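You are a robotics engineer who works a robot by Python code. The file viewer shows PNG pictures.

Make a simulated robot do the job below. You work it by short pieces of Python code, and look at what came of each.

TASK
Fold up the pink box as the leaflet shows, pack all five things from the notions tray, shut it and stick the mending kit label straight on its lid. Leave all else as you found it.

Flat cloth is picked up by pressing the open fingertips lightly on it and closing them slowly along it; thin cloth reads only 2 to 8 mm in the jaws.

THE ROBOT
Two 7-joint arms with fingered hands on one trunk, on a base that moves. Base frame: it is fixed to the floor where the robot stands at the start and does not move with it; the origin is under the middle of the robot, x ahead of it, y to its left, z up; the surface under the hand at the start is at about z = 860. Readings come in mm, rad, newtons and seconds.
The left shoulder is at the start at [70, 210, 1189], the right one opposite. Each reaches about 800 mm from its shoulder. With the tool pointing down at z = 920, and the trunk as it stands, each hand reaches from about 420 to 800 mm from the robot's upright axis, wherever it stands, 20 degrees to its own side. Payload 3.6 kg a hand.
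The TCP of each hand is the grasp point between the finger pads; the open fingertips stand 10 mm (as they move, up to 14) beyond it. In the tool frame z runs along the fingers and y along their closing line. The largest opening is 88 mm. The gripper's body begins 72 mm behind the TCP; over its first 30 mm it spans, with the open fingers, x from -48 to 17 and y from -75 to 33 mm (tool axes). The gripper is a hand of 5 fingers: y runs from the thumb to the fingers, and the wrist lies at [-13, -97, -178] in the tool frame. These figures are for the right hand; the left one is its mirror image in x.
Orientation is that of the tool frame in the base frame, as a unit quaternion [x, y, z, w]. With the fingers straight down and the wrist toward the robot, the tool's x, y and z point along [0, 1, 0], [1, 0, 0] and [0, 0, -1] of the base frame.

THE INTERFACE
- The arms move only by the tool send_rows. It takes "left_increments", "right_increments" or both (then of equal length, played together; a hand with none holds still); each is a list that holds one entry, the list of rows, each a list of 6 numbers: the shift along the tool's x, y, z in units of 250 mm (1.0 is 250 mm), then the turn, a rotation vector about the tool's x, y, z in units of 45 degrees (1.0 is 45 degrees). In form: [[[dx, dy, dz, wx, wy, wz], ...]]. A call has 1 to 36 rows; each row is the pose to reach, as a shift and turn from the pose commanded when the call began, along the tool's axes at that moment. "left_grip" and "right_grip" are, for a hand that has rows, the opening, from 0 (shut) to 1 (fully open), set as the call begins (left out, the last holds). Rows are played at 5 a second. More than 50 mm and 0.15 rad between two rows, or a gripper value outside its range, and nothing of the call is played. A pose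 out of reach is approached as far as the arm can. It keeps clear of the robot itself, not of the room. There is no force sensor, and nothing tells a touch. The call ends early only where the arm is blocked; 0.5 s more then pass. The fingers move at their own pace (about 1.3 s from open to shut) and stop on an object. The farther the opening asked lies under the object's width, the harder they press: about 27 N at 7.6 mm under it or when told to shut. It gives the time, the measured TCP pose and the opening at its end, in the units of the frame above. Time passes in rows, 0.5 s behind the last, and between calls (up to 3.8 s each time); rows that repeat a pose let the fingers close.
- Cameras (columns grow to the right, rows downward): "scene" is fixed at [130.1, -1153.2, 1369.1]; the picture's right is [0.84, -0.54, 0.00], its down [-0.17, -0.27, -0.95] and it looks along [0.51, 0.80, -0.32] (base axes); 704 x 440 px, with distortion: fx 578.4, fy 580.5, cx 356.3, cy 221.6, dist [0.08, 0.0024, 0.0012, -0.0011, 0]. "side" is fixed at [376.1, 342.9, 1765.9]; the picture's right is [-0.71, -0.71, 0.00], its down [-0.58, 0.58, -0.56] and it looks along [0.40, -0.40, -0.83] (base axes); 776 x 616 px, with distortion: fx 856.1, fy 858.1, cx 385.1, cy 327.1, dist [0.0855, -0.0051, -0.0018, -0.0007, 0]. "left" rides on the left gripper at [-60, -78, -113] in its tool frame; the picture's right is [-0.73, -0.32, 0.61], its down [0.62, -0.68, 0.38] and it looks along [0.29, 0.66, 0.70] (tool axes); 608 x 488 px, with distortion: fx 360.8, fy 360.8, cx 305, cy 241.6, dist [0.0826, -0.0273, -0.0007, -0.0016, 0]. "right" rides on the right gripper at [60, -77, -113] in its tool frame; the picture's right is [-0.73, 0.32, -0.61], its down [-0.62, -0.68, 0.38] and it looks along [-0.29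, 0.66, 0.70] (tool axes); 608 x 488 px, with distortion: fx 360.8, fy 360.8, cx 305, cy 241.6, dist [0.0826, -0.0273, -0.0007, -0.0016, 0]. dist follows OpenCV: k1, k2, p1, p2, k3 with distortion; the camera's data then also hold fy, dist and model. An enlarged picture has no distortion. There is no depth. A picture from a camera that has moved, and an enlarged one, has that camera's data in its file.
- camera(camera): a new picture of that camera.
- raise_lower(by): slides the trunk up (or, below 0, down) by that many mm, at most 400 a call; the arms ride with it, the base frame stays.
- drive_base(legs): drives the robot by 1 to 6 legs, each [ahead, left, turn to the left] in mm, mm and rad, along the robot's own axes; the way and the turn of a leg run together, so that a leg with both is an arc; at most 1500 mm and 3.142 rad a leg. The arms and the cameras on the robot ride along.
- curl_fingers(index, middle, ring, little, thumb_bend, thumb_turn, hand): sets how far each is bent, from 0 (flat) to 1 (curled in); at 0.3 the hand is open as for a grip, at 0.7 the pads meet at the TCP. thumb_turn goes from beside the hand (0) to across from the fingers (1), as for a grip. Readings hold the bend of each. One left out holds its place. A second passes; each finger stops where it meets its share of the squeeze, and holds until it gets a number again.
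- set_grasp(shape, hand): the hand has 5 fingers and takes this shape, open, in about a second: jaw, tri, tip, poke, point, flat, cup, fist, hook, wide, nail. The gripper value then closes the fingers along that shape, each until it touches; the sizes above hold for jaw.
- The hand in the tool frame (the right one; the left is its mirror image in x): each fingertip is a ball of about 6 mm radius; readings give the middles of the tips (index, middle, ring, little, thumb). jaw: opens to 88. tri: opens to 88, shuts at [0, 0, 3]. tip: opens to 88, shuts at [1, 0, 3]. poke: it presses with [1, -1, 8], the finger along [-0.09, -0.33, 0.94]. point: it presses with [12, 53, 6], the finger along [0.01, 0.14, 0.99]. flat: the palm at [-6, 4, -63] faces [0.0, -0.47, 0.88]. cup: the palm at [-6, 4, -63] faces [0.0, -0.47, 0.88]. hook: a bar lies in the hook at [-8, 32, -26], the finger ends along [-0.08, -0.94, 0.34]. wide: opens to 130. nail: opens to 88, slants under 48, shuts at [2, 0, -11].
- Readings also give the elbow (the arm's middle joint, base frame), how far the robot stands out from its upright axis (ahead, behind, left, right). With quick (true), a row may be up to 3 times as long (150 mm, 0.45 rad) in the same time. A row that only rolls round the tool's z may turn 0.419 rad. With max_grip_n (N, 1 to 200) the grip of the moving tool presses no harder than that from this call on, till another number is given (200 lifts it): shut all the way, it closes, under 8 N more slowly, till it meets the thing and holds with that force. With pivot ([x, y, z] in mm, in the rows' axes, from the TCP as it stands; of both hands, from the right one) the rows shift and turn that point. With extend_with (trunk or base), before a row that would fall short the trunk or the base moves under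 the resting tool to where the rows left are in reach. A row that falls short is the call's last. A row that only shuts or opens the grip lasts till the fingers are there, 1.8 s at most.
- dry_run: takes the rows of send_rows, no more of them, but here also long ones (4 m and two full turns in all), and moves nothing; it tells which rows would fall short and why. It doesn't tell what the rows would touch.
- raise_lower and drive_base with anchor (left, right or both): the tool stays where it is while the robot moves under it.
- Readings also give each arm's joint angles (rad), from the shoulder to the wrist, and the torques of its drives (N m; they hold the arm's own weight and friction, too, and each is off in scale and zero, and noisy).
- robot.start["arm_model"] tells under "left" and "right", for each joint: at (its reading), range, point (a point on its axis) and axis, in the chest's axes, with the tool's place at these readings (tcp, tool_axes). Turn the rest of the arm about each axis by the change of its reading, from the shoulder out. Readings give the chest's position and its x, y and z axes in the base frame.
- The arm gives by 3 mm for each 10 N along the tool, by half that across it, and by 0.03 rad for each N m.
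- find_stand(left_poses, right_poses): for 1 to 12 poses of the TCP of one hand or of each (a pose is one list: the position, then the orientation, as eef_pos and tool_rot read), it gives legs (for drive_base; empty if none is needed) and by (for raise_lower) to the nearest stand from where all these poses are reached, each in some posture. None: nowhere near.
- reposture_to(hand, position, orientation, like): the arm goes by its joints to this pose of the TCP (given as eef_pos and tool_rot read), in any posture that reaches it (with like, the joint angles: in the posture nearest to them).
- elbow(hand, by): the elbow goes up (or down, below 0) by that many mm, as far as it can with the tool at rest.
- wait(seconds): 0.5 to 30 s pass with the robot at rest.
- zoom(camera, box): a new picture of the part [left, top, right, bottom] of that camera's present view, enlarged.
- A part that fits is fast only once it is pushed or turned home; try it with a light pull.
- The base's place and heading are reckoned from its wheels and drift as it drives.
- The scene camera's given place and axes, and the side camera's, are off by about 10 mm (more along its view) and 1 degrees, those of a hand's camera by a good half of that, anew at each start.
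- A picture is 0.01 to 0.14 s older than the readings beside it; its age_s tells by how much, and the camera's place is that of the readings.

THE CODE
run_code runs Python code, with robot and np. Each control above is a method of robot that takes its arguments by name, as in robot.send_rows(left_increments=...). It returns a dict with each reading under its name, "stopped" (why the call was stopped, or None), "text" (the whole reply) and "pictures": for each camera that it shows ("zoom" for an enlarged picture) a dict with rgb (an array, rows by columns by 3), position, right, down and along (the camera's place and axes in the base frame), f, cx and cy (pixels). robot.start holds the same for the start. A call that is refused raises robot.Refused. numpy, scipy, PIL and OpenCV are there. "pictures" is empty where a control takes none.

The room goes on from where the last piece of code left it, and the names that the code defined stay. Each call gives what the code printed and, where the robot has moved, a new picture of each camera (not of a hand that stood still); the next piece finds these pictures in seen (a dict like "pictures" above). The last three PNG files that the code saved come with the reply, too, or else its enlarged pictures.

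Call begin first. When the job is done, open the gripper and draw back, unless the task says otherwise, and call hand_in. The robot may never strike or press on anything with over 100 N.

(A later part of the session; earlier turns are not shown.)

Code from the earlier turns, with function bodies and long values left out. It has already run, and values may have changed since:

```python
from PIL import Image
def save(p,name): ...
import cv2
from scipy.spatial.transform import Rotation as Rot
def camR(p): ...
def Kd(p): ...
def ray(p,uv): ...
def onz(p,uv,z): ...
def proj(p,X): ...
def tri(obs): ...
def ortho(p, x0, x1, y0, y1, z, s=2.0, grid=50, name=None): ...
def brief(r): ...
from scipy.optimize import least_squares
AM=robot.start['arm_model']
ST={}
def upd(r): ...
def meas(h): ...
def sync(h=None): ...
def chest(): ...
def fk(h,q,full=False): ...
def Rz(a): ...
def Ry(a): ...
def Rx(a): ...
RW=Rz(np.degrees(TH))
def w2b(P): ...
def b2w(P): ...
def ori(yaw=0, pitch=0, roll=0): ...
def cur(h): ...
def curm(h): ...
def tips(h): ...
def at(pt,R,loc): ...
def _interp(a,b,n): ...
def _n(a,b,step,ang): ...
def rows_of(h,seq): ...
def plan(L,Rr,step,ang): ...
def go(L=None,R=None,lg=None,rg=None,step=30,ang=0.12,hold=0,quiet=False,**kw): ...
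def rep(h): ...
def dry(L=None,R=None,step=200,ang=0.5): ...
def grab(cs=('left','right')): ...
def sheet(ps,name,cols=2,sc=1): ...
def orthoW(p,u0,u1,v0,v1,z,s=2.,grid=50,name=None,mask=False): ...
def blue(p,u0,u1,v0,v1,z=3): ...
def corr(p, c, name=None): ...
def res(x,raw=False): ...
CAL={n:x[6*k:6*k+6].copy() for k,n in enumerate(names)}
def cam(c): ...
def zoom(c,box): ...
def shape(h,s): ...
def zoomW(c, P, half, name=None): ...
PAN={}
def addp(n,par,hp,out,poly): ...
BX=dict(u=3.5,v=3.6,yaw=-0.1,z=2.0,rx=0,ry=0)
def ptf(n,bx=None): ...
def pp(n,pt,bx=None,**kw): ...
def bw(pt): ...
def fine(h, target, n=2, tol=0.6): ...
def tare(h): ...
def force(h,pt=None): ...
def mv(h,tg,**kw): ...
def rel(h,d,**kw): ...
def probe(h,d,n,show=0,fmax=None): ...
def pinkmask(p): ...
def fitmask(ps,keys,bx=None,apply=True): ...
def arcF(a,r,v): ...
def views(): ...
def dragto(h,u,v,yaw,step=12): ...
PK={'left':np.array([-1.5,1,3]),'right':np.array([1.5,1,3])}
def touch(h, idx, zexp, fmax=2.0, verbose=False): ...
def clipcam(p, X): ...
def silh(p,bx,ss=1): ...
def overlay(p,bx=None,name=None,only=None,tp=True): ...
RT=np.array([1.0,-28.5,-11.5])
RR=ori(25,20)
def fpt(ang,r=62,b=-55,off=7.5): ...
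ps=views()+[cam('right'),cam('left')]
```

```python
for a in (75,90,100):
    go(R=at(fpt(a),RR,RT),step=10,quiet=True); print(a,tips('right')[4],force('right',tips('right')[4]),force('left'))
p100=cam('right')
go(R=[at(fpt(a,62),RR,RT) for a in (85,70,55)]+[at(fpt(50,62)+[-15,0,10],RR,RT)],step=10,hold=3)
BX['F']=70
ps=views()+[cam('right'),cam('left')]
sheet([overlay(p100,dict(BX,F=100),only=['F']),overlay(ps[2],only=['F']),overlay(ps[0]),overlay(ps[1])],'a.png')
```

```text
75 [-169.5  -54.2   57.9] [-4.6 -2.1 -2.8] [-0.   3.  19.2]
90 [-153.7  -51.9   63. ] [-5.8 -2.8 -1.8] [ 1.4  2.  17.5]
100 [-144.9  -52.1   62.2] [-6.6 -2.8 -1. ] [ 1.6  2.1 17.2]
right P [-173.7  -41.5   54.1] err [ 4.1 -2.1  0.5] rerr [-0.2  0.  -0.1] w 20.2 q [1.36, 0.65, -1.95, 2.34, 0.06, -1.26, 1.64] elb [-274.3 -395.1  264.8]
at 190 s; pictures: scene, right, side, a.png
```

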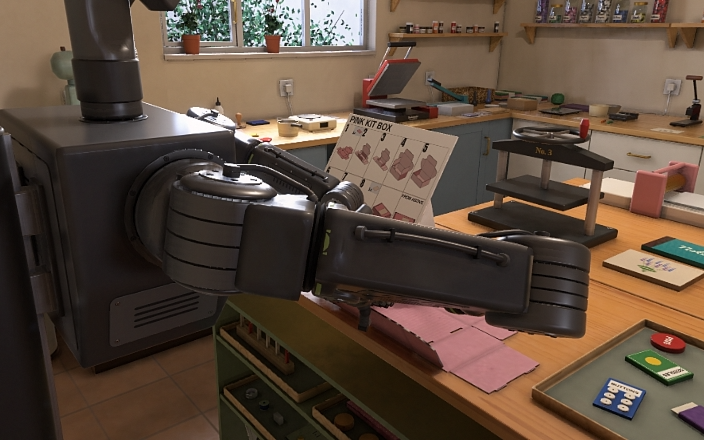

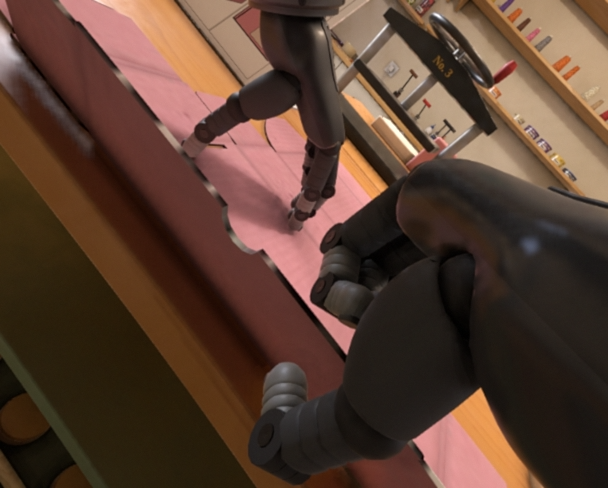

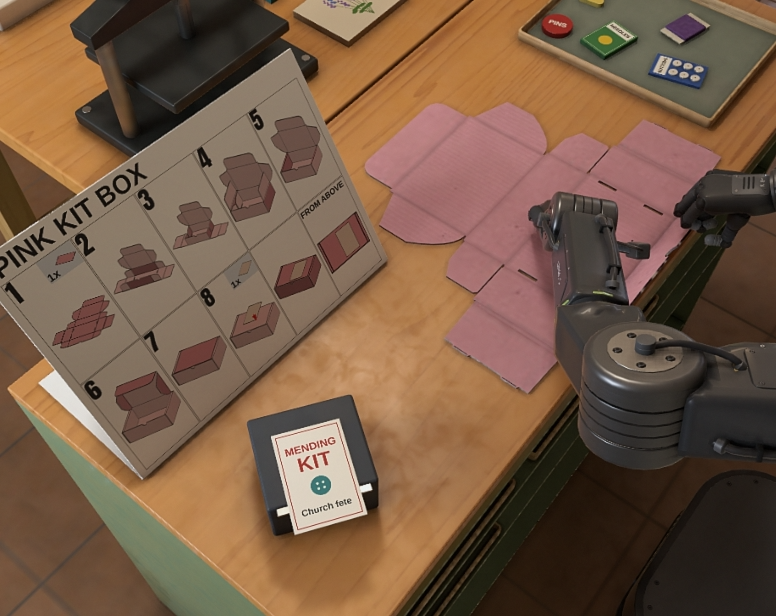

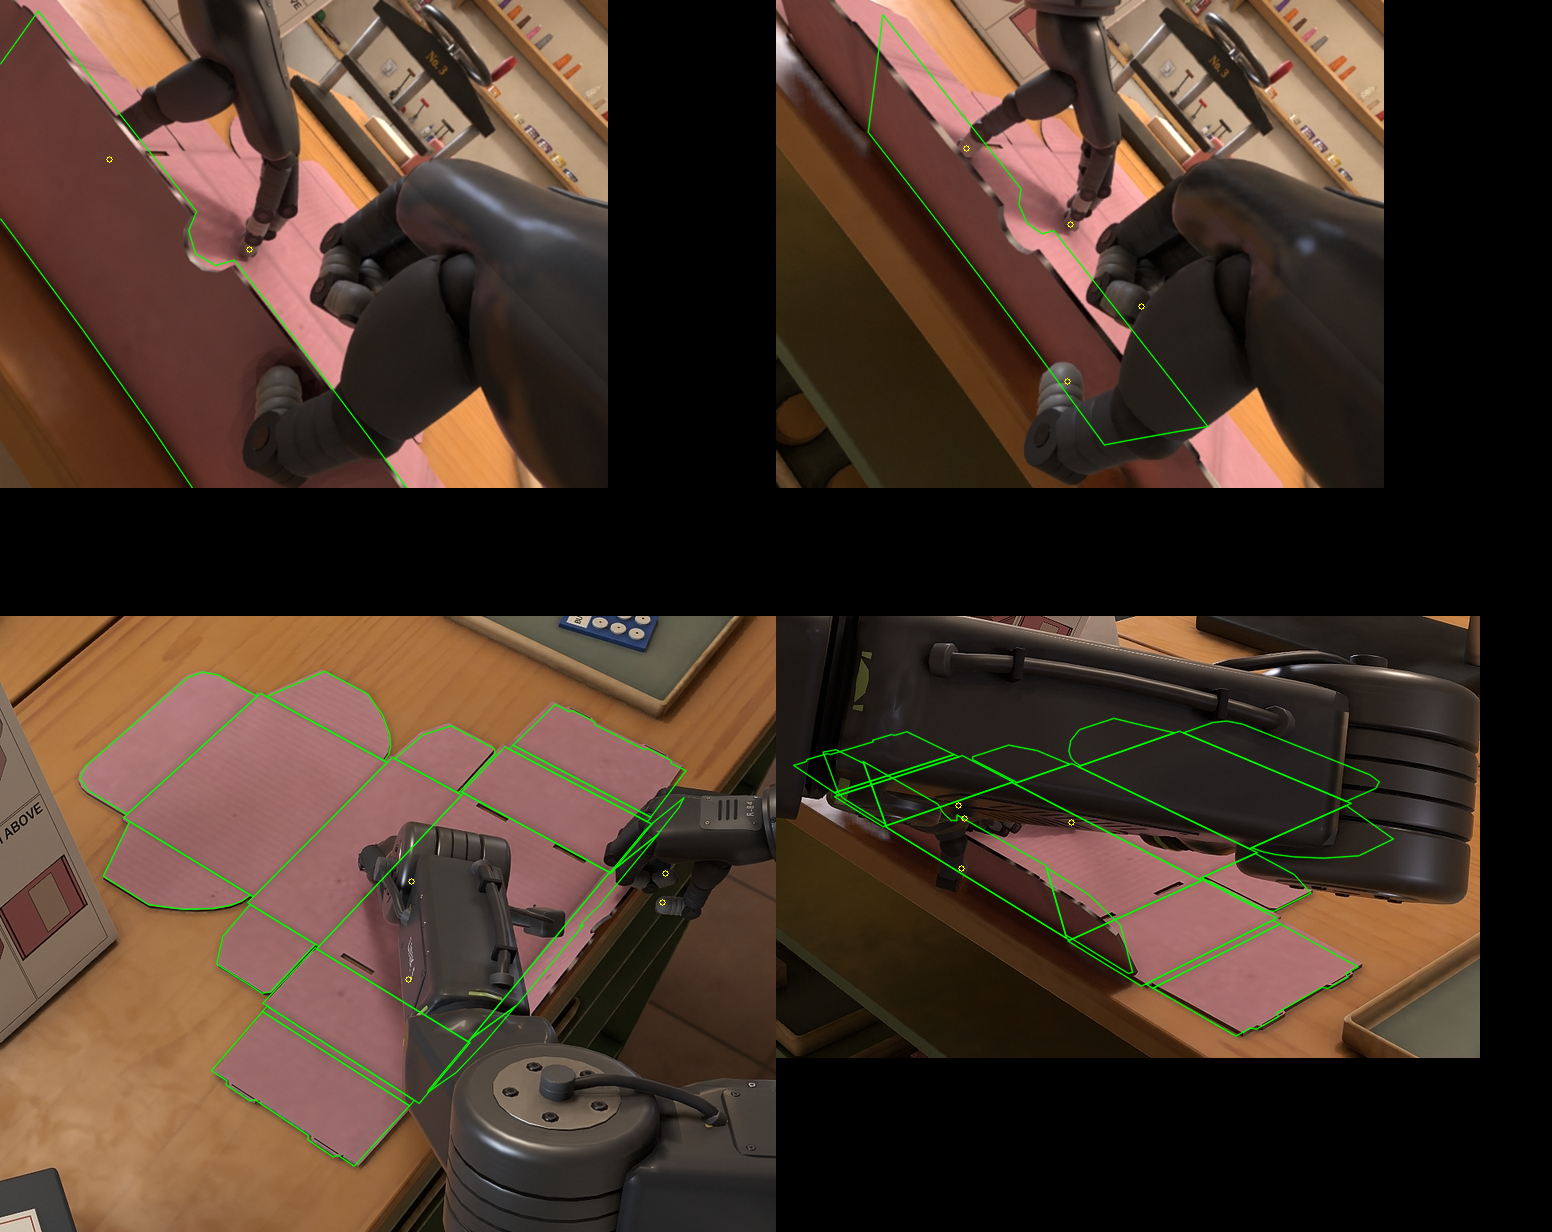

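```python
def fitpts(obs,keys,bx=None,apply=True):
    bx=dict(bx or BX)
    def res(x):
        b=dict(bx);b.update(zip(keys,x));o=[]
        for p,n,pt,uv in obs:
            X=w2b(pp(n,list(pt)+[0]*(3-len(pt)),b)); o.append((proj(p,X)[0]-uv)/p['f']*np.dot(X-p['position'],p['along']))
        return np.r_[np.ravel(o),(x-np.array([bx[k] for k in keys]))*0.01]
    s_=least_squares(res,[bx[k] for k in keys],loss='soft_l1')
    out=dict(zip(keys,np.round(s_.x,1).tolist())); print(out,'res mm',np.round(np.linalg.norm(s_.fun[:2*len(obs)].reshape(-1,2),axis=1),1).tolist())
    if apply: BX.update(out)
    return out
fitmask(ps[:2],['u','v','yaw'],dict(BX,F=58))
fitpts([(p100,'F',(-139,11),(190,214)),(p100,'F',(-139,-11),(232,266))],['F'])
fitpts([(ps[2],'F',(-139,11),(225,203)),(ps[2],'F',(-139,-11),(263,251))],['F'])
upd(robot.wait(seconds=10)); p=cam('right'); overlay(p,name='a.png',only=['F']);
```

```text
{'u': -75.0, 'v': 1.3, 'yaw': 0.2} cost 12828 -> 10475
{'F': 95.6} res mm [0.9, 0.4]
{'F': 60.0} res mm [0.4, 1.5]
at 202 s; pictures: scene, side, a.png
```

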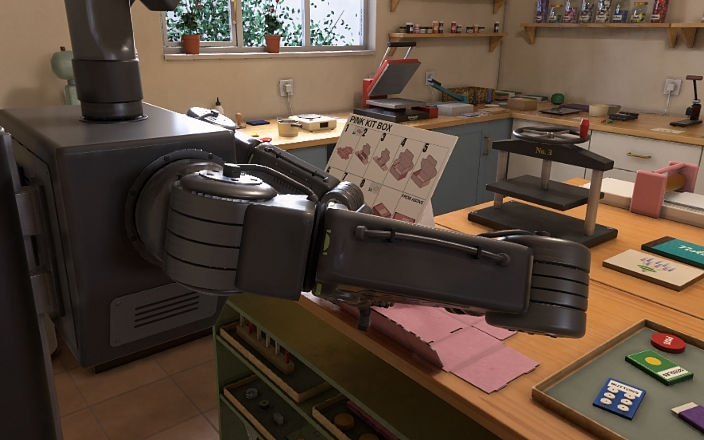

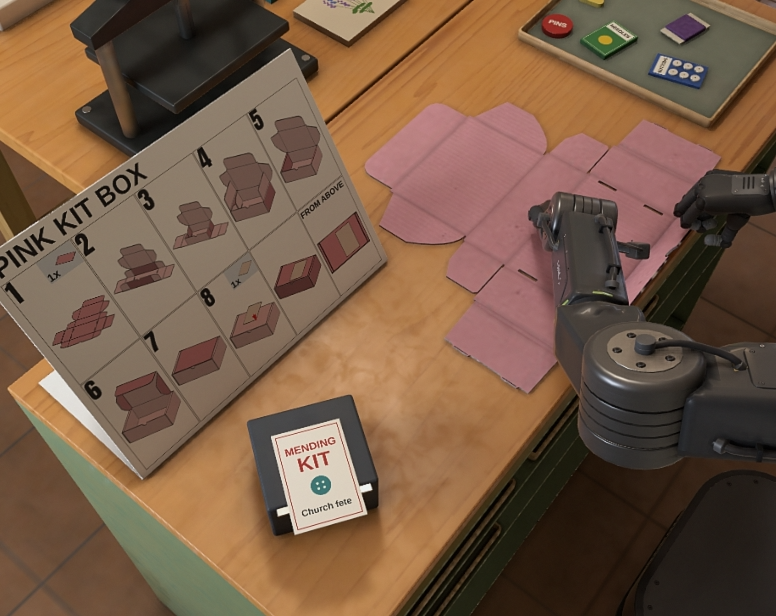

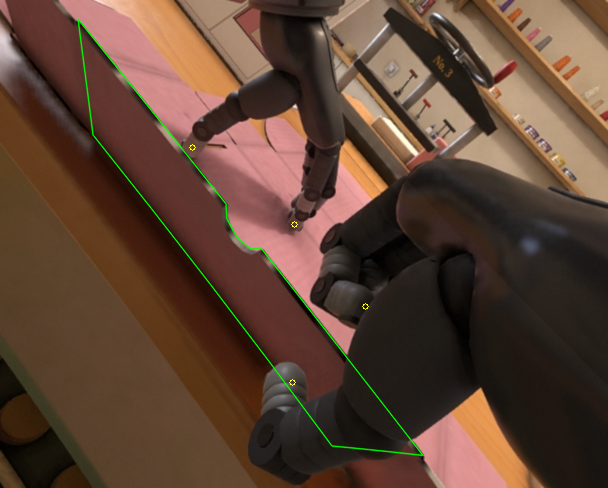

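```python
rel('left',[0,0,20],quiet=True)
go(L=(bw([25,35,22]),ori(-75,0)),hold=2); tare('left')
probe('left',[0,0,-4],6,0,fmax=19); print(tips('left'))
def notch(p,name=None): return overlay(p,name=name,only=['F'],tp=False)
tare('right')
go(R=[at(fpt(a,58),RR,RT) for a in (55,70,85,100,112,124)],step=12,hold=1); print(tips('right')[4],force('right',tips('right')[4]))
pA=cam('right'); sA=views()
go(R=[at(fpt(a,58),RR,RT) for a in (110,95,80,68)],step=12,hold=3)
pB=cam('right'); ps=views()
fitmask(ps,['u','v','yaw'],dict(BX,F=82))
sheet([overlay(pA,dict(BX,F=120),only=['F'],tp=False),overlay(pB,dict(BX,F=82),only=['F'],tp=False)],'a.png')
```

```text
left P [-49.8  34.2  20.5] err [ 0.3 -2.2 -1.5] rerr [-0.2 -0.  -0.1] w 85.7 q [1.41, 0.58, -1.76, 1.46, 1.83, -0.71, -0.61] elb [-254.4  335.3  282.3]
cmd [-50.1  36.4  18. ] err [ 0.6 -1.3 -2.2] tip [-41.8 -14.8  14. ] loc [-5.4, 50.2, 2.0] F [-0.5  0.5  1. ]
cmd [-50.1  36.4  14. ] err [ 1.4 -1.  -1. ] tip [-40.9 -14.5  11.2] loc [-5.4, 50.2, 2.0] F [0.2 0.3 0.3]
cmd [-50.1  36.4  10. ] err [ 1.  -0.4  1.7] tip [-41.3 -13.9  10.1] loc [-5.4, 50.2, 2.0] F [0.7 0.3 5.8]
cmd [-50.1  36.4   6. ] err [ 2.6 -1.6  4.6] tip [-39.7 -15.1   9.6] loc [-5.4, 50.2, 2.0] F [ 0.1  2.7 15.3]
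cmd [-50.1  36.4   2. ] err [ 2.4 -1.6  8.6] tip [-39.6 -15.1  10.2] loc [-5.4, 50.2, 2.0] F [-0.7  4.5 23. ]
[[-39.6 -15.1  10.2]
 [-25.7 -10.4   9.3]
 [-12.2  -6.9  12.4]
 [ -1.3  -2.   28.3]
 [-61.3  82.9   7.2]]
right P [-89.5 -42.6  52.2] err [ 0.3 -0.9 -1. ] rerr [-0.2  0.  -0.2] w 21.4 q [1.42, 0.63, -1.92, 2.06, 0.17, -0.99, 1.58] elb [-266.2 -385.7  282.6]
[-119.   -54.6   52.3] [-6.4 -0.4 -0.5]
right P [-143.2  -41.3   51.2] err [ 1.5  0.6 -0.7] rerr [-0.2  0.  -0.1] w 20.3 q [1.38, 0.65, -1.93, 2.24, 0.09, -1.15, 1.62] elb [-274.8 -394.   272.6]
{'u': -74.7, 'v': 0.8, 'yaw': 0.3} cost 9259 -> 9072
at 214 s; pictures: scene, right, left, side, a.png
```

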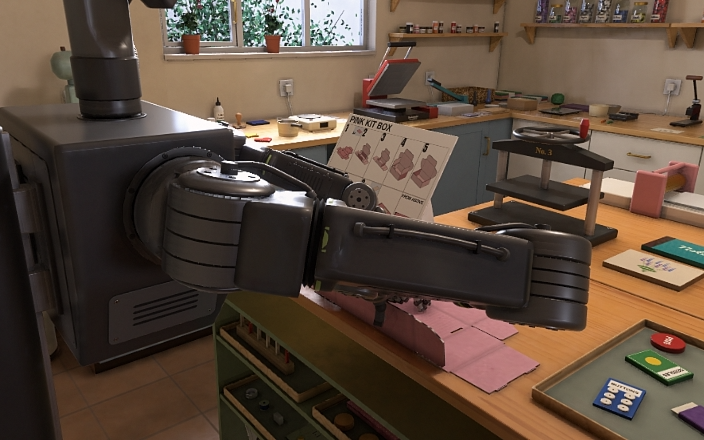

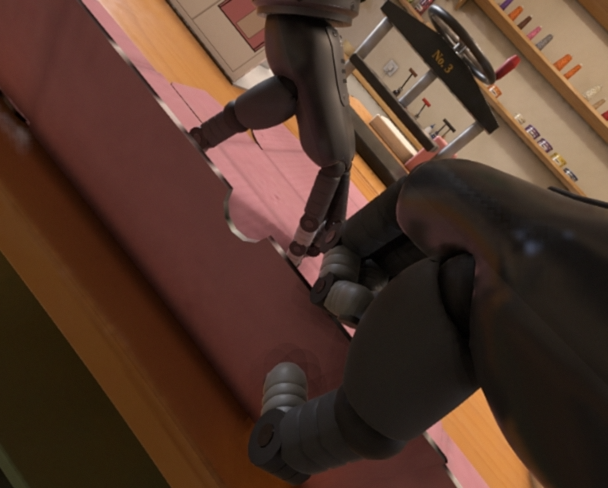

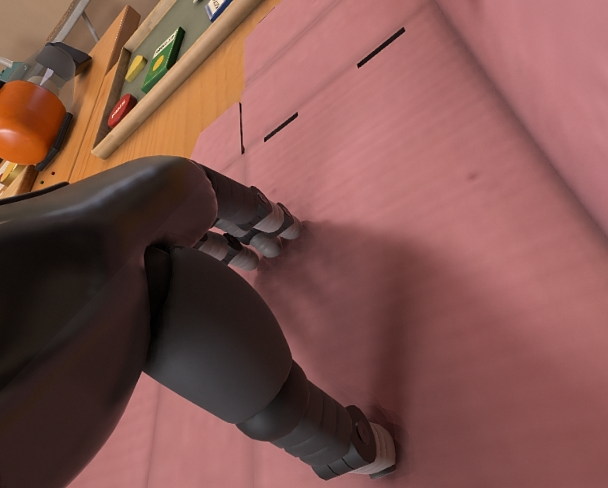

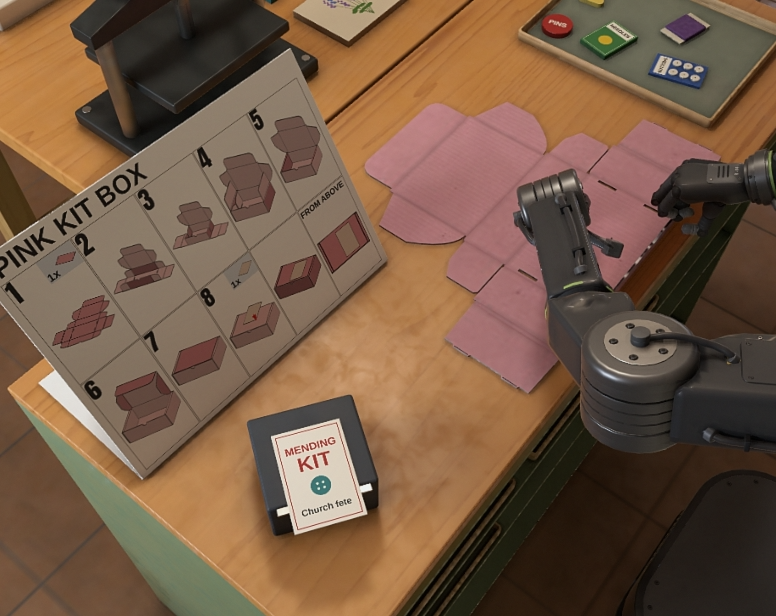

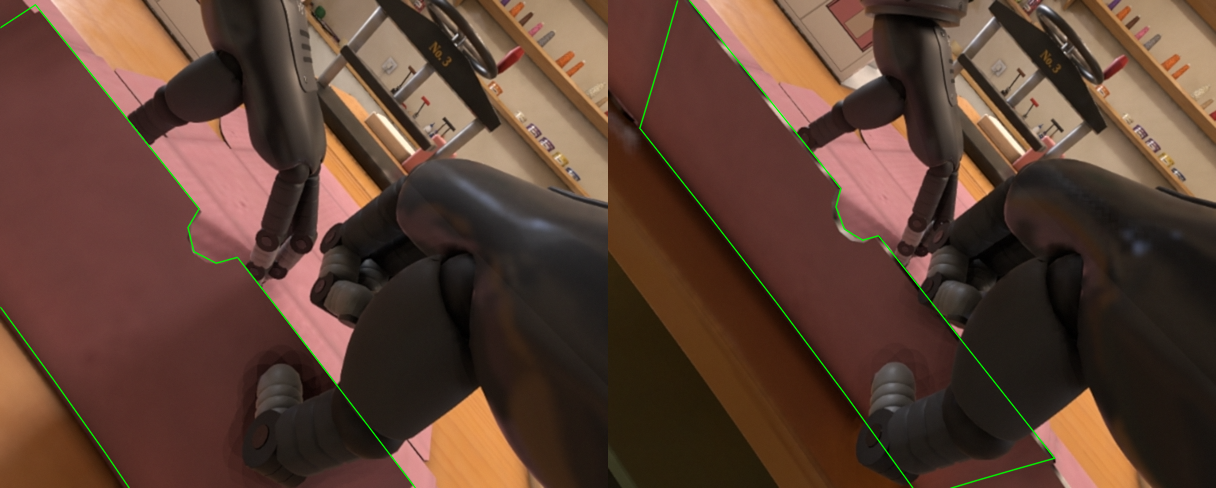

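```python
go(R=[at(fpt(a,58),RR,RT) for a in (85,100,112,124,132)],step=12,hold=1); print(tips('right')[4],force('right',tips('right')[4]))
pA=cam('right')
go(R=[at(fpt(a,58),RR,RT) for a in (115,100,85,70)],step=12,hold=3)
pB=cam('right'); ps=views()
fitmask(ps,['u','v','yaw'],dict(BX,F=88)); BX['F']=88
sheet([overlay(pA,dict(BX,F=128),only=['F'],tp=False),overlay(pB,dict(BX,F=88),only=['F'],tp=False)],'a.png')
```

```text
right P [-81.5 -43.4  50.5] err [ 1.  -1.1  1.4] rerr [-0.2  0.  -0.2] w 21.1 q [1.42, 0.62, -1.92, 2.03, 0.18, -0.96, 1.58] elb [-267.1 -387.6  283.7]
[-111.8  -55.5   50. ] [-8.  -2.1  0.7]
right P [-141.1  -43.5   51.9] err [ 1.4 -0.8 -1. ] rerr [-0.3  0.1  0.1] w 20.5 q [1.39, 0.66, -1.93, 2.24, 0.1, -1.14, 1.62] elb [-275.4 -400.2  273.8]
{'u': -74.9, 'v': 0.9, 'yaw': 0.3} cost 8931 -> 8845
at 221 s; pictures: scene, side, a.png
```

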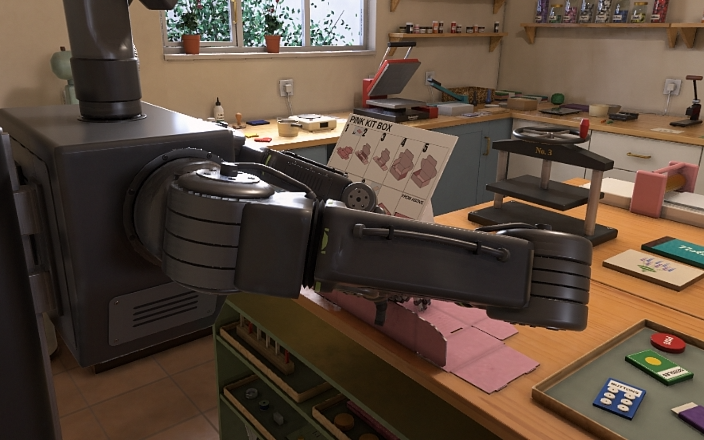

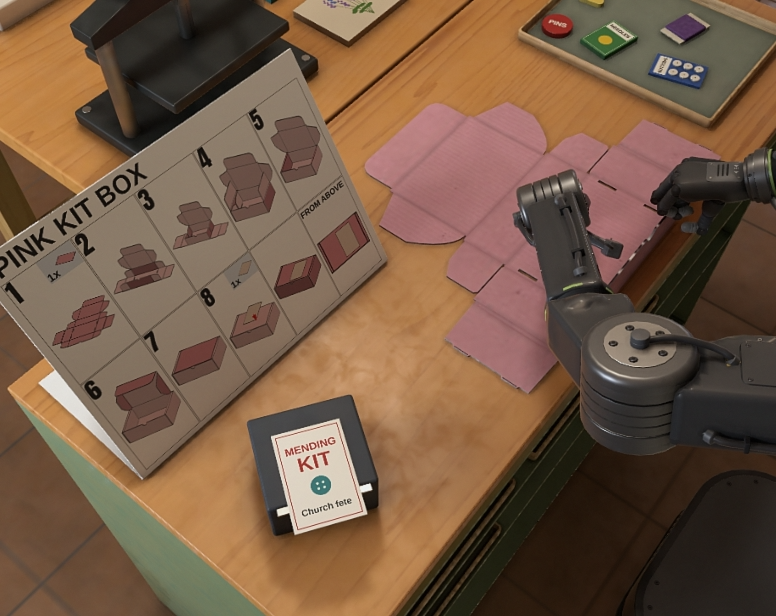

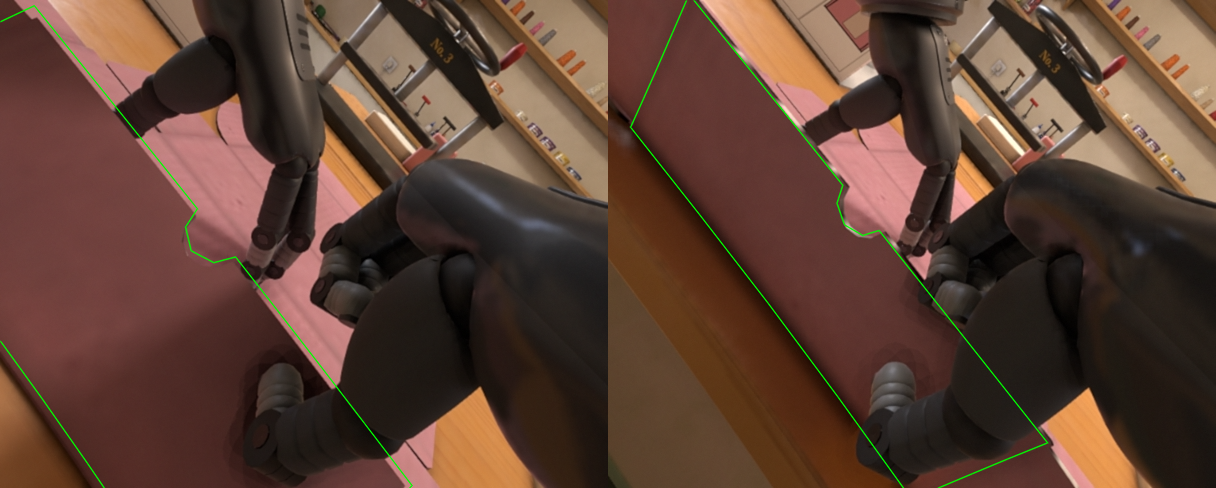

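```python
go(R=[(cur('right')[0]+[-12,0,30],cur('right')[1]),([-130,-170,120],ori(20,10))],L=[(cur('left')[0]+[0,0,60],cur('left')[1]),([-60,150,120],ori(-30,0))])
shape('left','poke');shape('right','poke')
ps=views()+[cam('right'),cam('left')]
fitmask(ps,['u','v','yaw','F'])
RL=ori(-10,0);RR=ori(10,0)
pl=bw([80,212,0]);pr=bw([80,-212,0])
go(L=[at(pl+[0,0,90],RL,PK['left']),at(pl+[0,0,14],RL,PK['left'])],R=[at(pr+[0,0,90],RR,PK['right']),at(pr+[0,0,14],RR,PK['right'])],hold=2,quiet=True)
touch('left',0,6.5);touch('right',0,6.5)
L0,R0c=cur('left'),cur('right')
tl,tr=tips('left')[0],tips('right')[0]
go(L=(L0[0]+[-86-tl[0],0,0],L0[1]),R=(R0c[0]+[-87-tr[0],0,0],R0c[1]),step=10,hold=1)
print(tips('left')[0],tips('right')[0])
go(L=(cur('left')[0]+[8,0,90],cur('left')[1]),R=(cur('right')[0]+[8,0,90],cur('right')[1]),quiet=True)
BX.update(u=-151,yaw=0)
def views(): return [zoom('side',[340,90,776,436]),zoom('scene',[250,230,570,430])]
ps=views()+[cam('right'),cam('left')]
fitmask(ps,['u','v','yaw']);
sheet([overlay(p) for p in ps],'a.png')
```

```text
left P [-59.3 148.6 120. ] err [ 0.7 -1.4  0. ] rerr [-0.1  0.1  0. ] w 86.3 q [1.75, 0.95, -1.9, 1.92, 1.24, -0.79, 0.61] elb [-326.4  424.   355.9]
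right P [-129.1 -168.6  118.1] err [ 0.9  1.4 -1.9] rerr [-0.   0.   0.1] w 20.5 q [1.71, 1.07, -1.94, 2.34, 0.64, -0.95, 1.27] elb [-354.6 -486.7  347.5]
left poke [0.66, 0.9, 0.92, 0.92, 1.0, 0.93] [[-0.2, 5.0, 4.3], [8.3, -1.3, -35.2], [21.2, -5.7, -42.9], [32.2, -8.1, -46.5], [-9.3, 0.9, -32.5]] 0.0
right poke [0.67, 0.9, 0.92, 0.91, 1.0, 0.92] [[1.2, 4.4, 4.0], [-8.0, -2.9, -34.9], [-21.0, -6.3, -43.1], [-33.1, -7.3, -46.6], [9.4, 0.8, -32.7]] 0.1
{'u': -74.9, 'v': 0.9, 'yaw': 0.3, 'F': 91.7} cost 21971 -> 21884
touch left [  2.7 213.1   5.8] [2.7 0.3 3.7]
touch right [   6.2 -210.     6.9] [3.  0.2 3.5]
left P [-78.8 215.4   9.3] err [3.6 0.4 0.7] rerr [-0.1 -0.4 -0.2] w 0.0 q [1.5, 1.06, -1.97, 1.96, 0.7, -0.78, 1.16] elb [-353.   443.4  307.5]
right P [ -84.6 -212.2    8.3] err [3.1 0.1 0.9] rerr [-0.1 -0.4 -0.3] w 0.1 q [1.54, 0.94, -2.02, 1.99, 0.65, -0.86, 1.32] elb [-325.1 -463.   309.5]
[-79.1 212.6   7. ] [ -84.6 -209.9    5.6]
{'u': -154.2, 'v': 2.4, 'yaw': -0.9} cost 51472 -> 40520
at 243 s; pictures: scene, right, left, side, a.png
```

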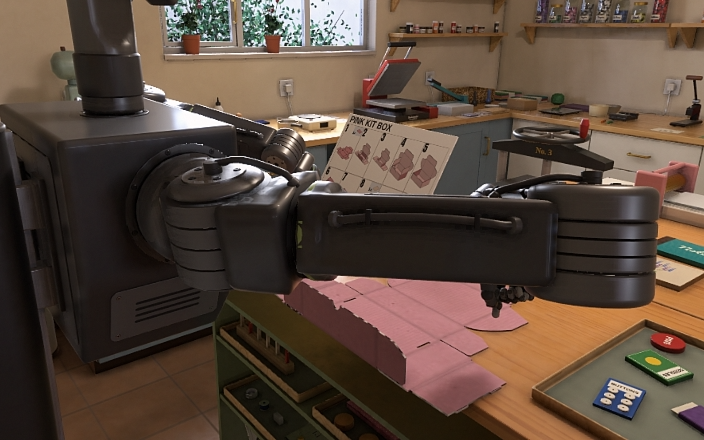

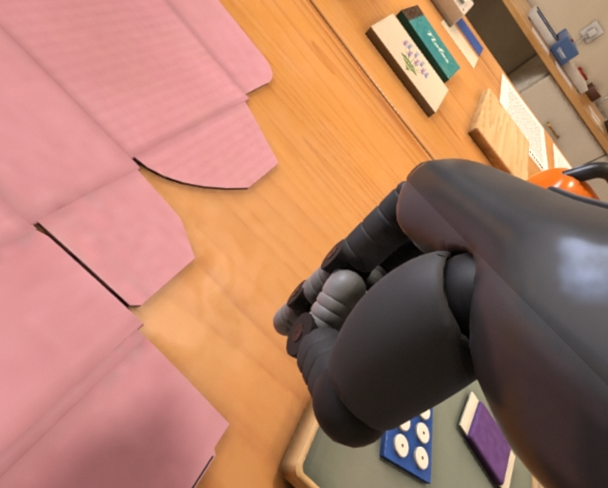

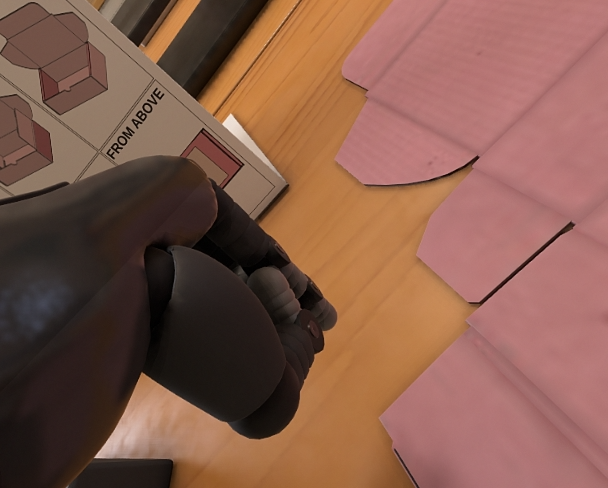

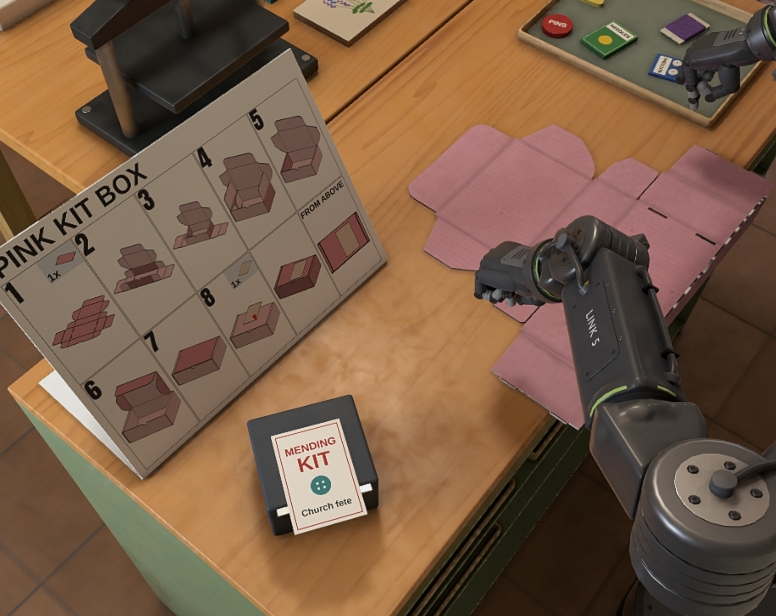

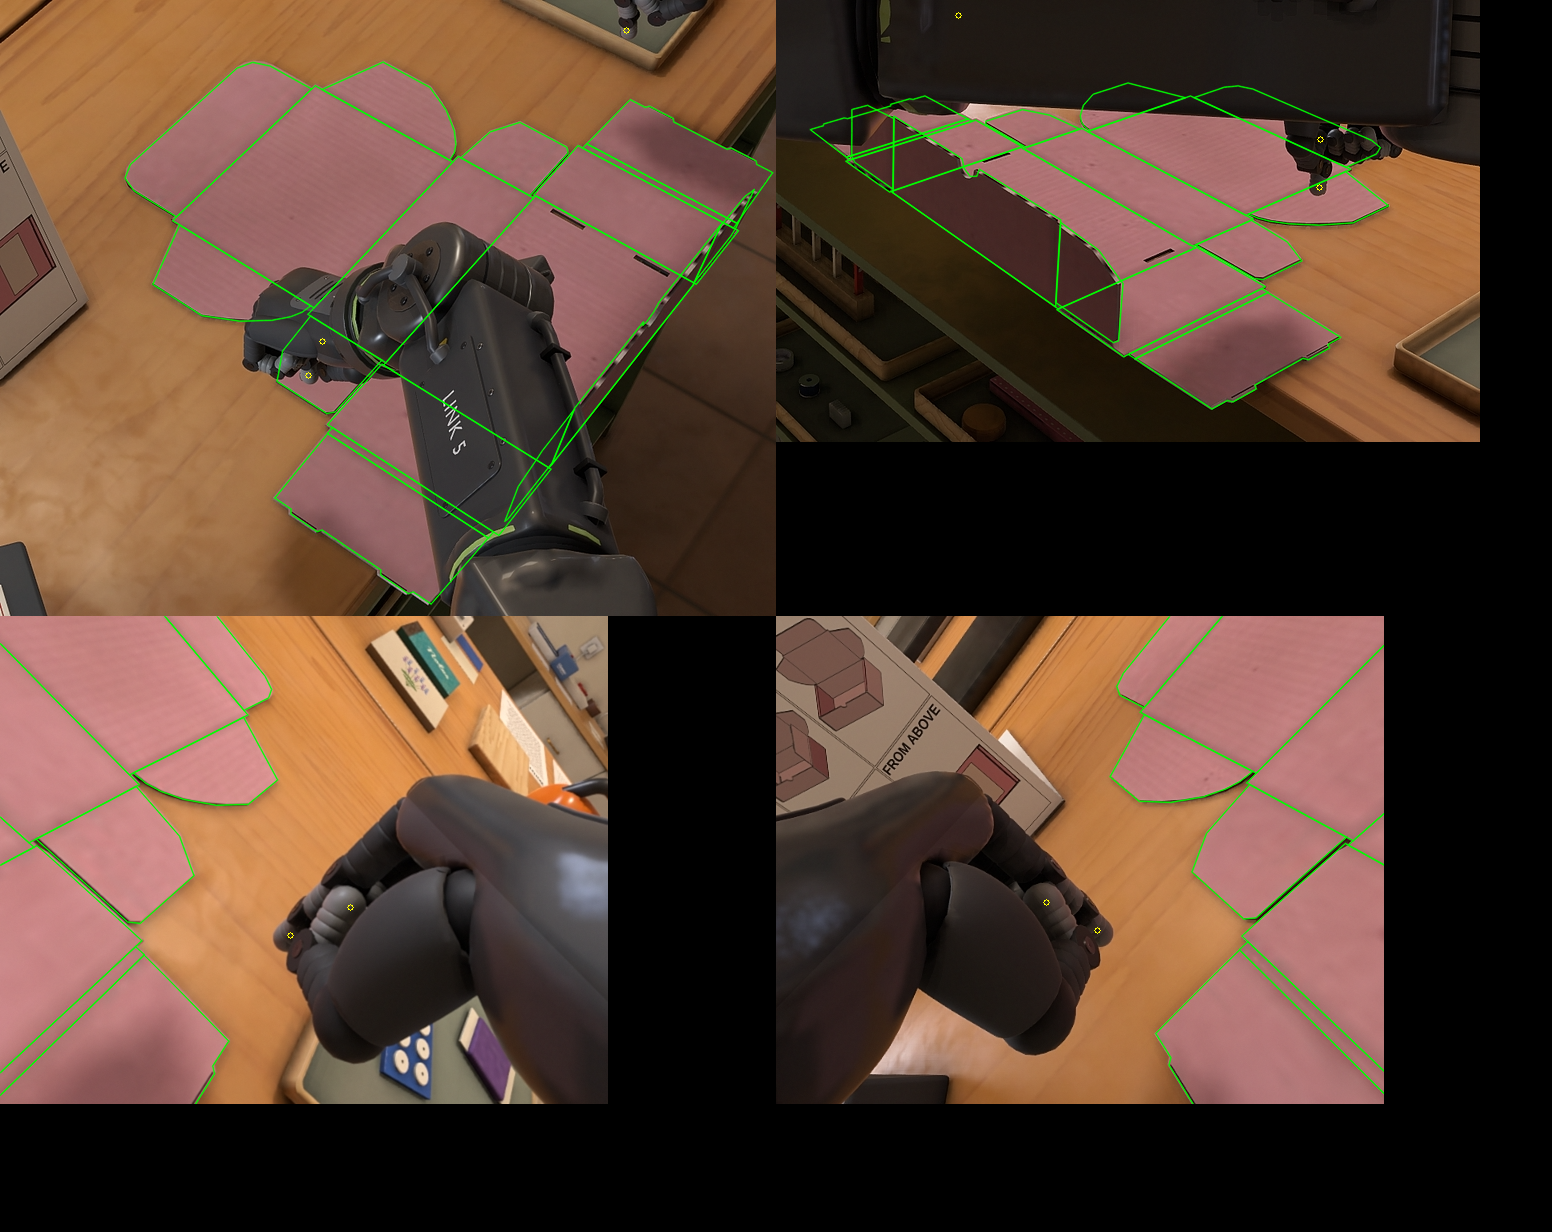

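```python
def ik(h,pose,q0=None):
    q0=np.array(ST[h+'_joint angles'] if q0 is None else q0,float); rg=np.array(AM[h]['range'])
    Pt,Rt=w2b(pose[0]),RW@pose[1]
    def f(q):
        P,R=fk(h,q); return np.r_[P-Pt,Rot.from_matrix(R@Rt.T).as_rotvec()*200,(q-q0)*1.0]
    s_=least_squares(f,np.clip(q0,rg[:,0]+1e-3,rg[:,1]-1e-3),bounds=(rg[:,0],rg[:,1]))
    return s_.x,float(np.linalg.norm(s_.fun[:6]))
MCP=np.array([[2.5,25,-66],[-10,26,-67],[-23,23,-70],[-36,19,-73]]); FL=[(37,21.5,14.5),(41,24,15),(37,22,14.5),(30,18,14)]
def handsph(h,ft=None):
    ft=np.array(ST[h+'_fingertips'] if ft is None else ft,float).copy(); m=np.array([1,1,1.]) if h=='right' else np.array([-1,1,1.])
    ft*=m; S=[]
    def seg(a,b,r1,r2,n,tag):
        for k in np.linspace(0,1,n): S.append((*(np.array(a)+(np.array(b)-np.array(a))*k),r1+(r2-r1)*k,tag))
    for i in range(4):
        d=ft[i]-MCP[i]; D=np.hypot(d[1],d[2]); l=FL[i]
        ph=np.linspace(0,1.9,60); e=l[0]+l[1]*np.exp(1j*ph)+l[2]*np.exp(1.75j*ph); k=np.argmin(abs(abs(e)-D))
        rot=np.exp(1j*(np.arctan2(d[2],d[1])-np.angle(e[k])))
        c=[0,l[0]*rot,(l[0]+l[1]*np.exp(1j*ph[k]))*rot]
        J=[MCP[i]+[d[0]*w,z.real if z else 0,z.imag if z else 0] for z,w in zip(c,(0,.5,.8))]+[ft[i]]
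        seg(J[0],J[1],8,7.5,5,i);seg(J[1],J[2],7.5,6.5,3,i);seg(J[2],J[3],6.5,6,3,i)
    tb=np.array([2,-40,-85.]); t=ft[4]; d=t-tb; D=np.linalg.norm(d); e1=d/D
    o=np.array([0.3,-1,0.3]); o=o-e1*(o@e1); o/=np.linalg.norm(o); bul=np.sqrt(max(88**2-D**2,0))*0.4
    j1=tb+d*0.40+o*bul*0.9; j2=tb+d*0.78+o*bul*0.95
    seg(tb,j1,15,11,4,4);seg(j1,j2,9,8,4,4);seg(j2,t,8,6.5,3,4)
    for x in (3,-12,-30):
        seg((x,16,-72),(x*0.7-4,-50,-120),13,19,6,5)
    seg((-12.6,-64,-134),(-12.6,-97,-178),38,47,3,6)
    seg((60,-77,-113),(30,-80,-140),19,10,3,7)
    S=np.array(S); S[:,:3]*=m; return S
def placed(h,pose,ft=None):
    S=handsph(h,ft); S[:,:3]=S[:,:3]@pose[1].T+pose[0]; return S
def polydist(X,poly):
    # X (n,3) in panel frame
    a=poly[:,:2];b=np.roll(a,-1,0);p=X[:,None,:2];ab=b-a
    t=np.clip(((p-a)*ab).sum(2)/(ab*ab).sum(1),0,1); d=np.linalg.norm(p-(a+t[...,None]*ab),axis=2).min(1)
    cr=((a[:,1]>p[...,1])!=(b[:,1]>p[...,1]))&(p[...,0]<(b[:,0]-a[:,0])*(p[...,1]-a[:,1])/(b[:,1]-a[:,1]+1e-9)+a[:,0])
    d[cr.sum(1)%2==1]=0
    return np.hypot(d,X[:,2])
TAG=['idx','mid','ring','lit','thumb','palm','wrist','cam']
S0=dict(corr(robot.start['pictures']['side'],CAL['side']));S1=dict(corr(robot.start['pictures']['scene'],CAL['scene']))
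LF=[b2w(tri([(S0,a),(S1,b)])[0]) for a,b in [((386,264),(405,256)),((291,49),(459,137)),((143,479),(309,211))]]
print('leaflet',LF); LF=np.array([LF[0],LF[1],LF[1]+LF[2]-LF[0],LF[2]])
print('tray corner',b2w(onz(S0,[(712,122)],880)),b2w(onz(S0,[(520,33)],880)))
def clear(h,pose,bx=None,ft=None,other=None,th=8,skip=()):
    S=placed(h,pose,ft); out=[]
    def add(n,d):
        for tg in range(8):
            k=S[:,4]==tg; v=d[k].min()
            if v<th: out.append('%s-%s %.0f'%(TAG[tg],n,v))
    for n in PAN:
        if n in skip: continue
        R,t=ptf(n,bx); add(n,polydist((S[:,:3]-t)@R,PAN[n][3])-S[:,3]-1.5)
    add('table',np.hypot(np.maximum(-171-S[:,0],0),np.maximum(S[:,2],0))-S[:,3])
    add('tray',np.linalg.norm(np.maximum(np.c_[-95-S[:,0],S[:,1]+288,S[:,2]-25],0),axis=1)-S[:,3])
    e1=LF[1]-LF[0];e1/=np.linalg.norm(e1);e2=LF[3]-LF[0];e2-=e1*(e1@e2);e2/=np.linalg.norm(e2);Rl=np.c_[e1,e2,np.cross(e1,e2)]
    add('leaflet',polydist((S[:,:3]-LF[0])@Rl,(LF-LF[0])@Rl)-S[:,3]-10)
    if other is not None:
        add('otherhand',(np.linalg.norm(S[:,None,:3]-other[None,:,:3],axis=2)-S[:,None,3]-other[None,:,3]).min(1))
    return out
def B_(**k): return dict(BX,**k)
BX['F']=90
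shape('right','point'); r=upd(robot.curl_fingers(hand='right',index=0.0)); upd(robot.wait(seconds=0.6)); print(ST['right_fingertips'])
PT={'right':np.array(ST['right_fingertips'][0])}; PT['left']=PT['right']*[-1,1,1]
im=overlay(zoomW('side',curm('right')[0]+[-30,0,60],170),tp=False); 
z=zoomW('side',curm('right')[0]+[-30,0,60],170); im=z['rgb'].copy()
for s_ in placed('right',curm('right')):
    X=w2b(s_[:3]);q=proj(z,X)[0]; cv2.circle(im,tuple(q.astype(int).tolist()),int(s_[3]*z['f']/np.dot(X-z['position'],z['along'])),(0,255,0),1)
Image.fromarray(im).save('a.png')
q=None
for B,l,yw,pt in [(0,0,60,3),(10,4,62,15),(20,11,65,25),(33,19,70,30),(50,20,80,30),(65,21,88,30),(80,22,90,30)]:
    c=pp('lid',[228,-112,-8],B=B,lid=l) if B else bw([228,-112,12])
    pose=at(c,ori(yw,pt),PT['right']); q,e=ik('right',pose,q)
    print(B,c,round(e,1),np.round(q,2).tolist(),clear('right',pose,B_(B=B,lid=l),other=placed('left',(bw([12,20,10]),ori(-75,0)),robot.start['left_fingertips'])))
```

```text
leaflet [array([124.5, 203.1,   1.3]), array([272.6, 191.7, 266.1]), array([145.1, 620.6,  -2. ])]
tray corner [[ -97.  -286.5   20. ]] [[ 237.6 -281.1   20. ]]
right point [0.27, 0.96, 0.96, 0.96, 1.0, 0.56] [[10.8, 51.5, 2.5], [-8.3, -7.6, -43.3], [-22.3, -9.4, -47.4], [-31.3, -7.7, -51.7], [15.5, 28.6, -22.9]] 0.1
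[[8.7, 74.4, -13.1], [-8.3, -6.2, -47.3], [-21.5, -8.5, -51.4], [-31.3, -8.1, -54.5], [15.0, 25.9, -22.8]]
0 [  72.  -113.2   12. ] 0.0 [1.14, 0.55, -1.3, 0.98, 1.76, -0.88, -0.87] ['idx-dR 2', 'idx-table 6']
10 [  70.3 -113.1   27.8] 0.0 [1.02, 0.56, -1.13, 0.96, 1.93, -0.84, -1.14] ['idx-dR -5', 'mid-dR 6', 'thumb-dR -4']
20 [  59.3 -113.    64.7] 0.0 [0.95, 0.59, -0.99, 0.99, 2.07, -0.88, -1.31] ['idx-dR -7', 'mid-dR 8', 'thumb-dR -3']
33 [  33.  -112.6  104.9] 0.0 [0.92, 0.65, -0.93, 1.1, 2.15, -0.96, -1.34] ['idx-dR -7', 'thumb-dR -7']
50 [  -3.7 -112.   136. ] 0.0 [0.97, 0.68, -0.93, 1.14, 2.19, -1.13, -1.37] ['idx-dR -9', 'thumb-dR -7']
65 [ -42.7 -111.4  153.2] 0.0 [0.98, 0.72, -0.93, 1.21, 2.22, -1.24, -1.38] ['idx-dR 0', 'thumb-dR -5']
80 [ -84.9 -110.7  159.2] 0.0 [0.91, 0.83, -0.92, 1.43, 2.24, -1.19, -1.33] ['idx-dR 1', 'thumb-dR -6']
at 247 s; pictures: scene, right, side, a.png
```

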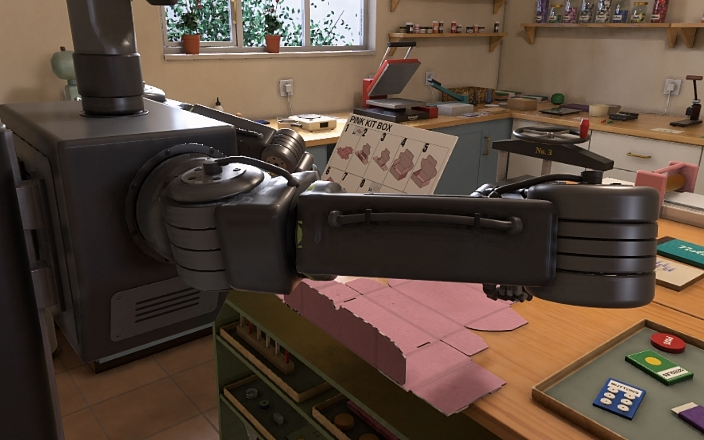

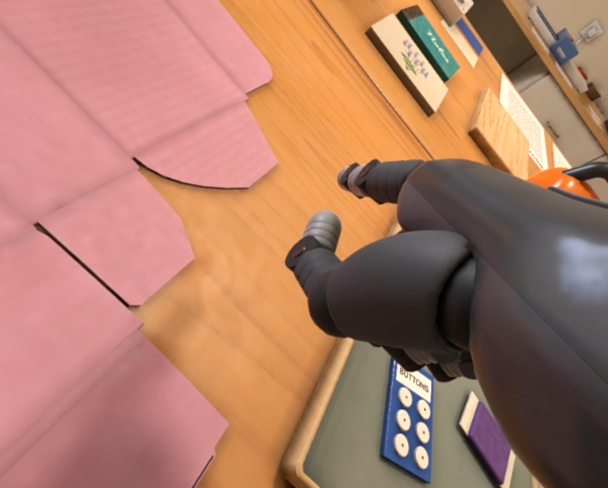

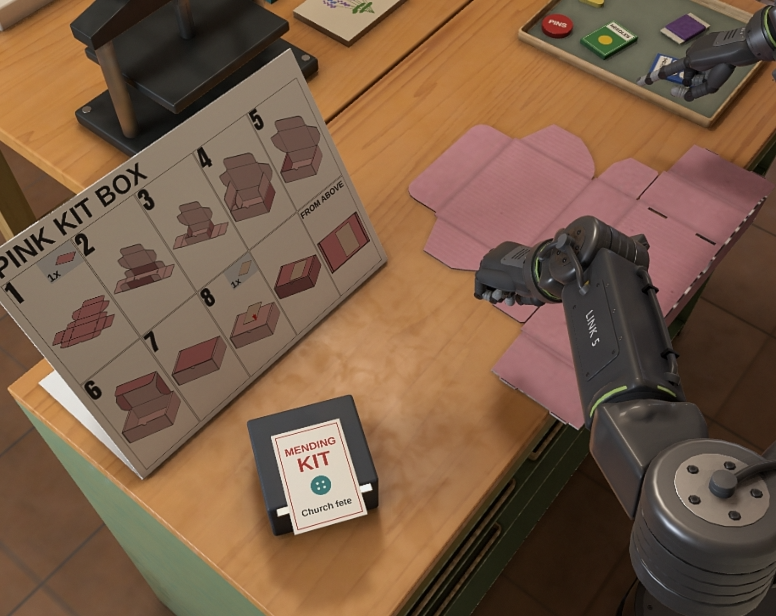

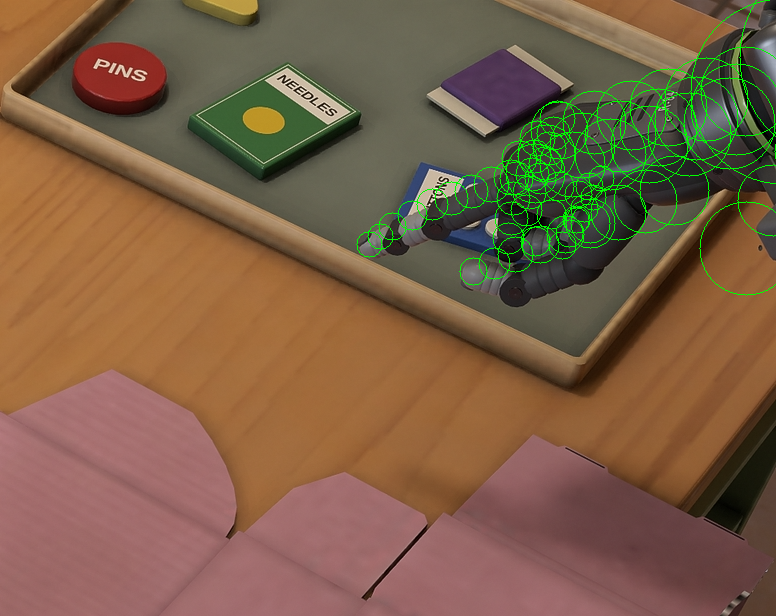

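```python
shape('right','poke'); upd(robot.curl_fingers(hand='right',index=0.0)); upd(robot.curl_fingers(hand='right',index=0.0)); print(ST['right_fingertips'])
PT={'right':np.array(ST['right_fingertips'][0])}; PT['left']=PT['right']*[-1,1,1]
RL=ori(-15,0)
pl=bw([-55,215,0])
print(clear('left',at(pl+[0,0,10],RL,PK['left'])), ik('left',at(pl+[0,0,10],RL,PK['left'])))
RR=ori(60,3)
go(L=[at(pl+[0,0,100],RL,PK['left']),at(pl+[0,0,14],RL,PK['left'])],R=[at(bw([215,-190,90]),RR,PT['right']),at(bw([215,-190,35]),RR,PT['right'])],hold=2)
tare('left'); probe('left',[0,0,-3],4,0)
ps=views(); sheet(ps,'a.png')
```

```text
right poke [0.67, 0.9, 0.92, 0.91, 1.0, 0.91] [[1.3, 4.1, 3.1], [-6.9, -2.8, -35.4], [-20.7, -6.0, -41.3], [-33.1, -7.1, -46.5], [10.1, 1.0, -31.1]] 0.0
[[6.6, 49.0, 1.9], [-7.1, -3.0, -39.0], [-21.3, -6.0, -46.7], [-31.4, -6.7, -52.0], [7.7, -1.5, -33.5]]
['idx-iL 0'] (array([ 1.4,  1.4, -2. ,  2.4,  0.5, -0.8,  1.2]), 0.00978681662422039)
left P [-205.1  222.4   13.4] err [ 1.3  2.4 -3.6] rerr [0.2 0.1 0. ] w 0.0 q [1.38, 1.36, -1.99, 2.35, 0.44, -0.84, 1.2] elb [-437.4  485.3  314.8]
right P [  40.7 -239.3   32. ] err [ 1.7 -2.6 -2.3] rerr [ 0.  -0.1 -0.3] w 69.2 q [1.33, 0.69, -1.61, 1.02, 2.11, -0.83, -1.0] elb [-280.  -402.9  282.4]
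cmd [-206.4  219.9   14. ] err [ 2.8  3.5 -2.9] tip [-205.5  221.4    9.2] loc [-2.4, -1.3, 1.9] F [ 3.1 -1.7 -2. ]
cmd [-206.4  219.9   11. ] err [ 0.9  1.2 -1.9] tip [-206.2  218.6    5.9] loc [-2.7, 0.0, 3.2] F [1.  0.6 0.7]
cmd [-206.4  219.9    8. ] err [ 0.4  2.3 -1.5] tip [-206.7  219.7    3.3] loc [-2.7, 0.0, 3.2] F [-0.3 -0.   1.4]
cmd [-206.4  219.9    5. ] err [ 1.8  0.3 -0.4] tip [-205.3  217.7    1.4] loc [-2.7, 0.0, 3.2] F [-0.   1.   2.7]
at 257 s; pictures: scene, right, left, side, a.png
```

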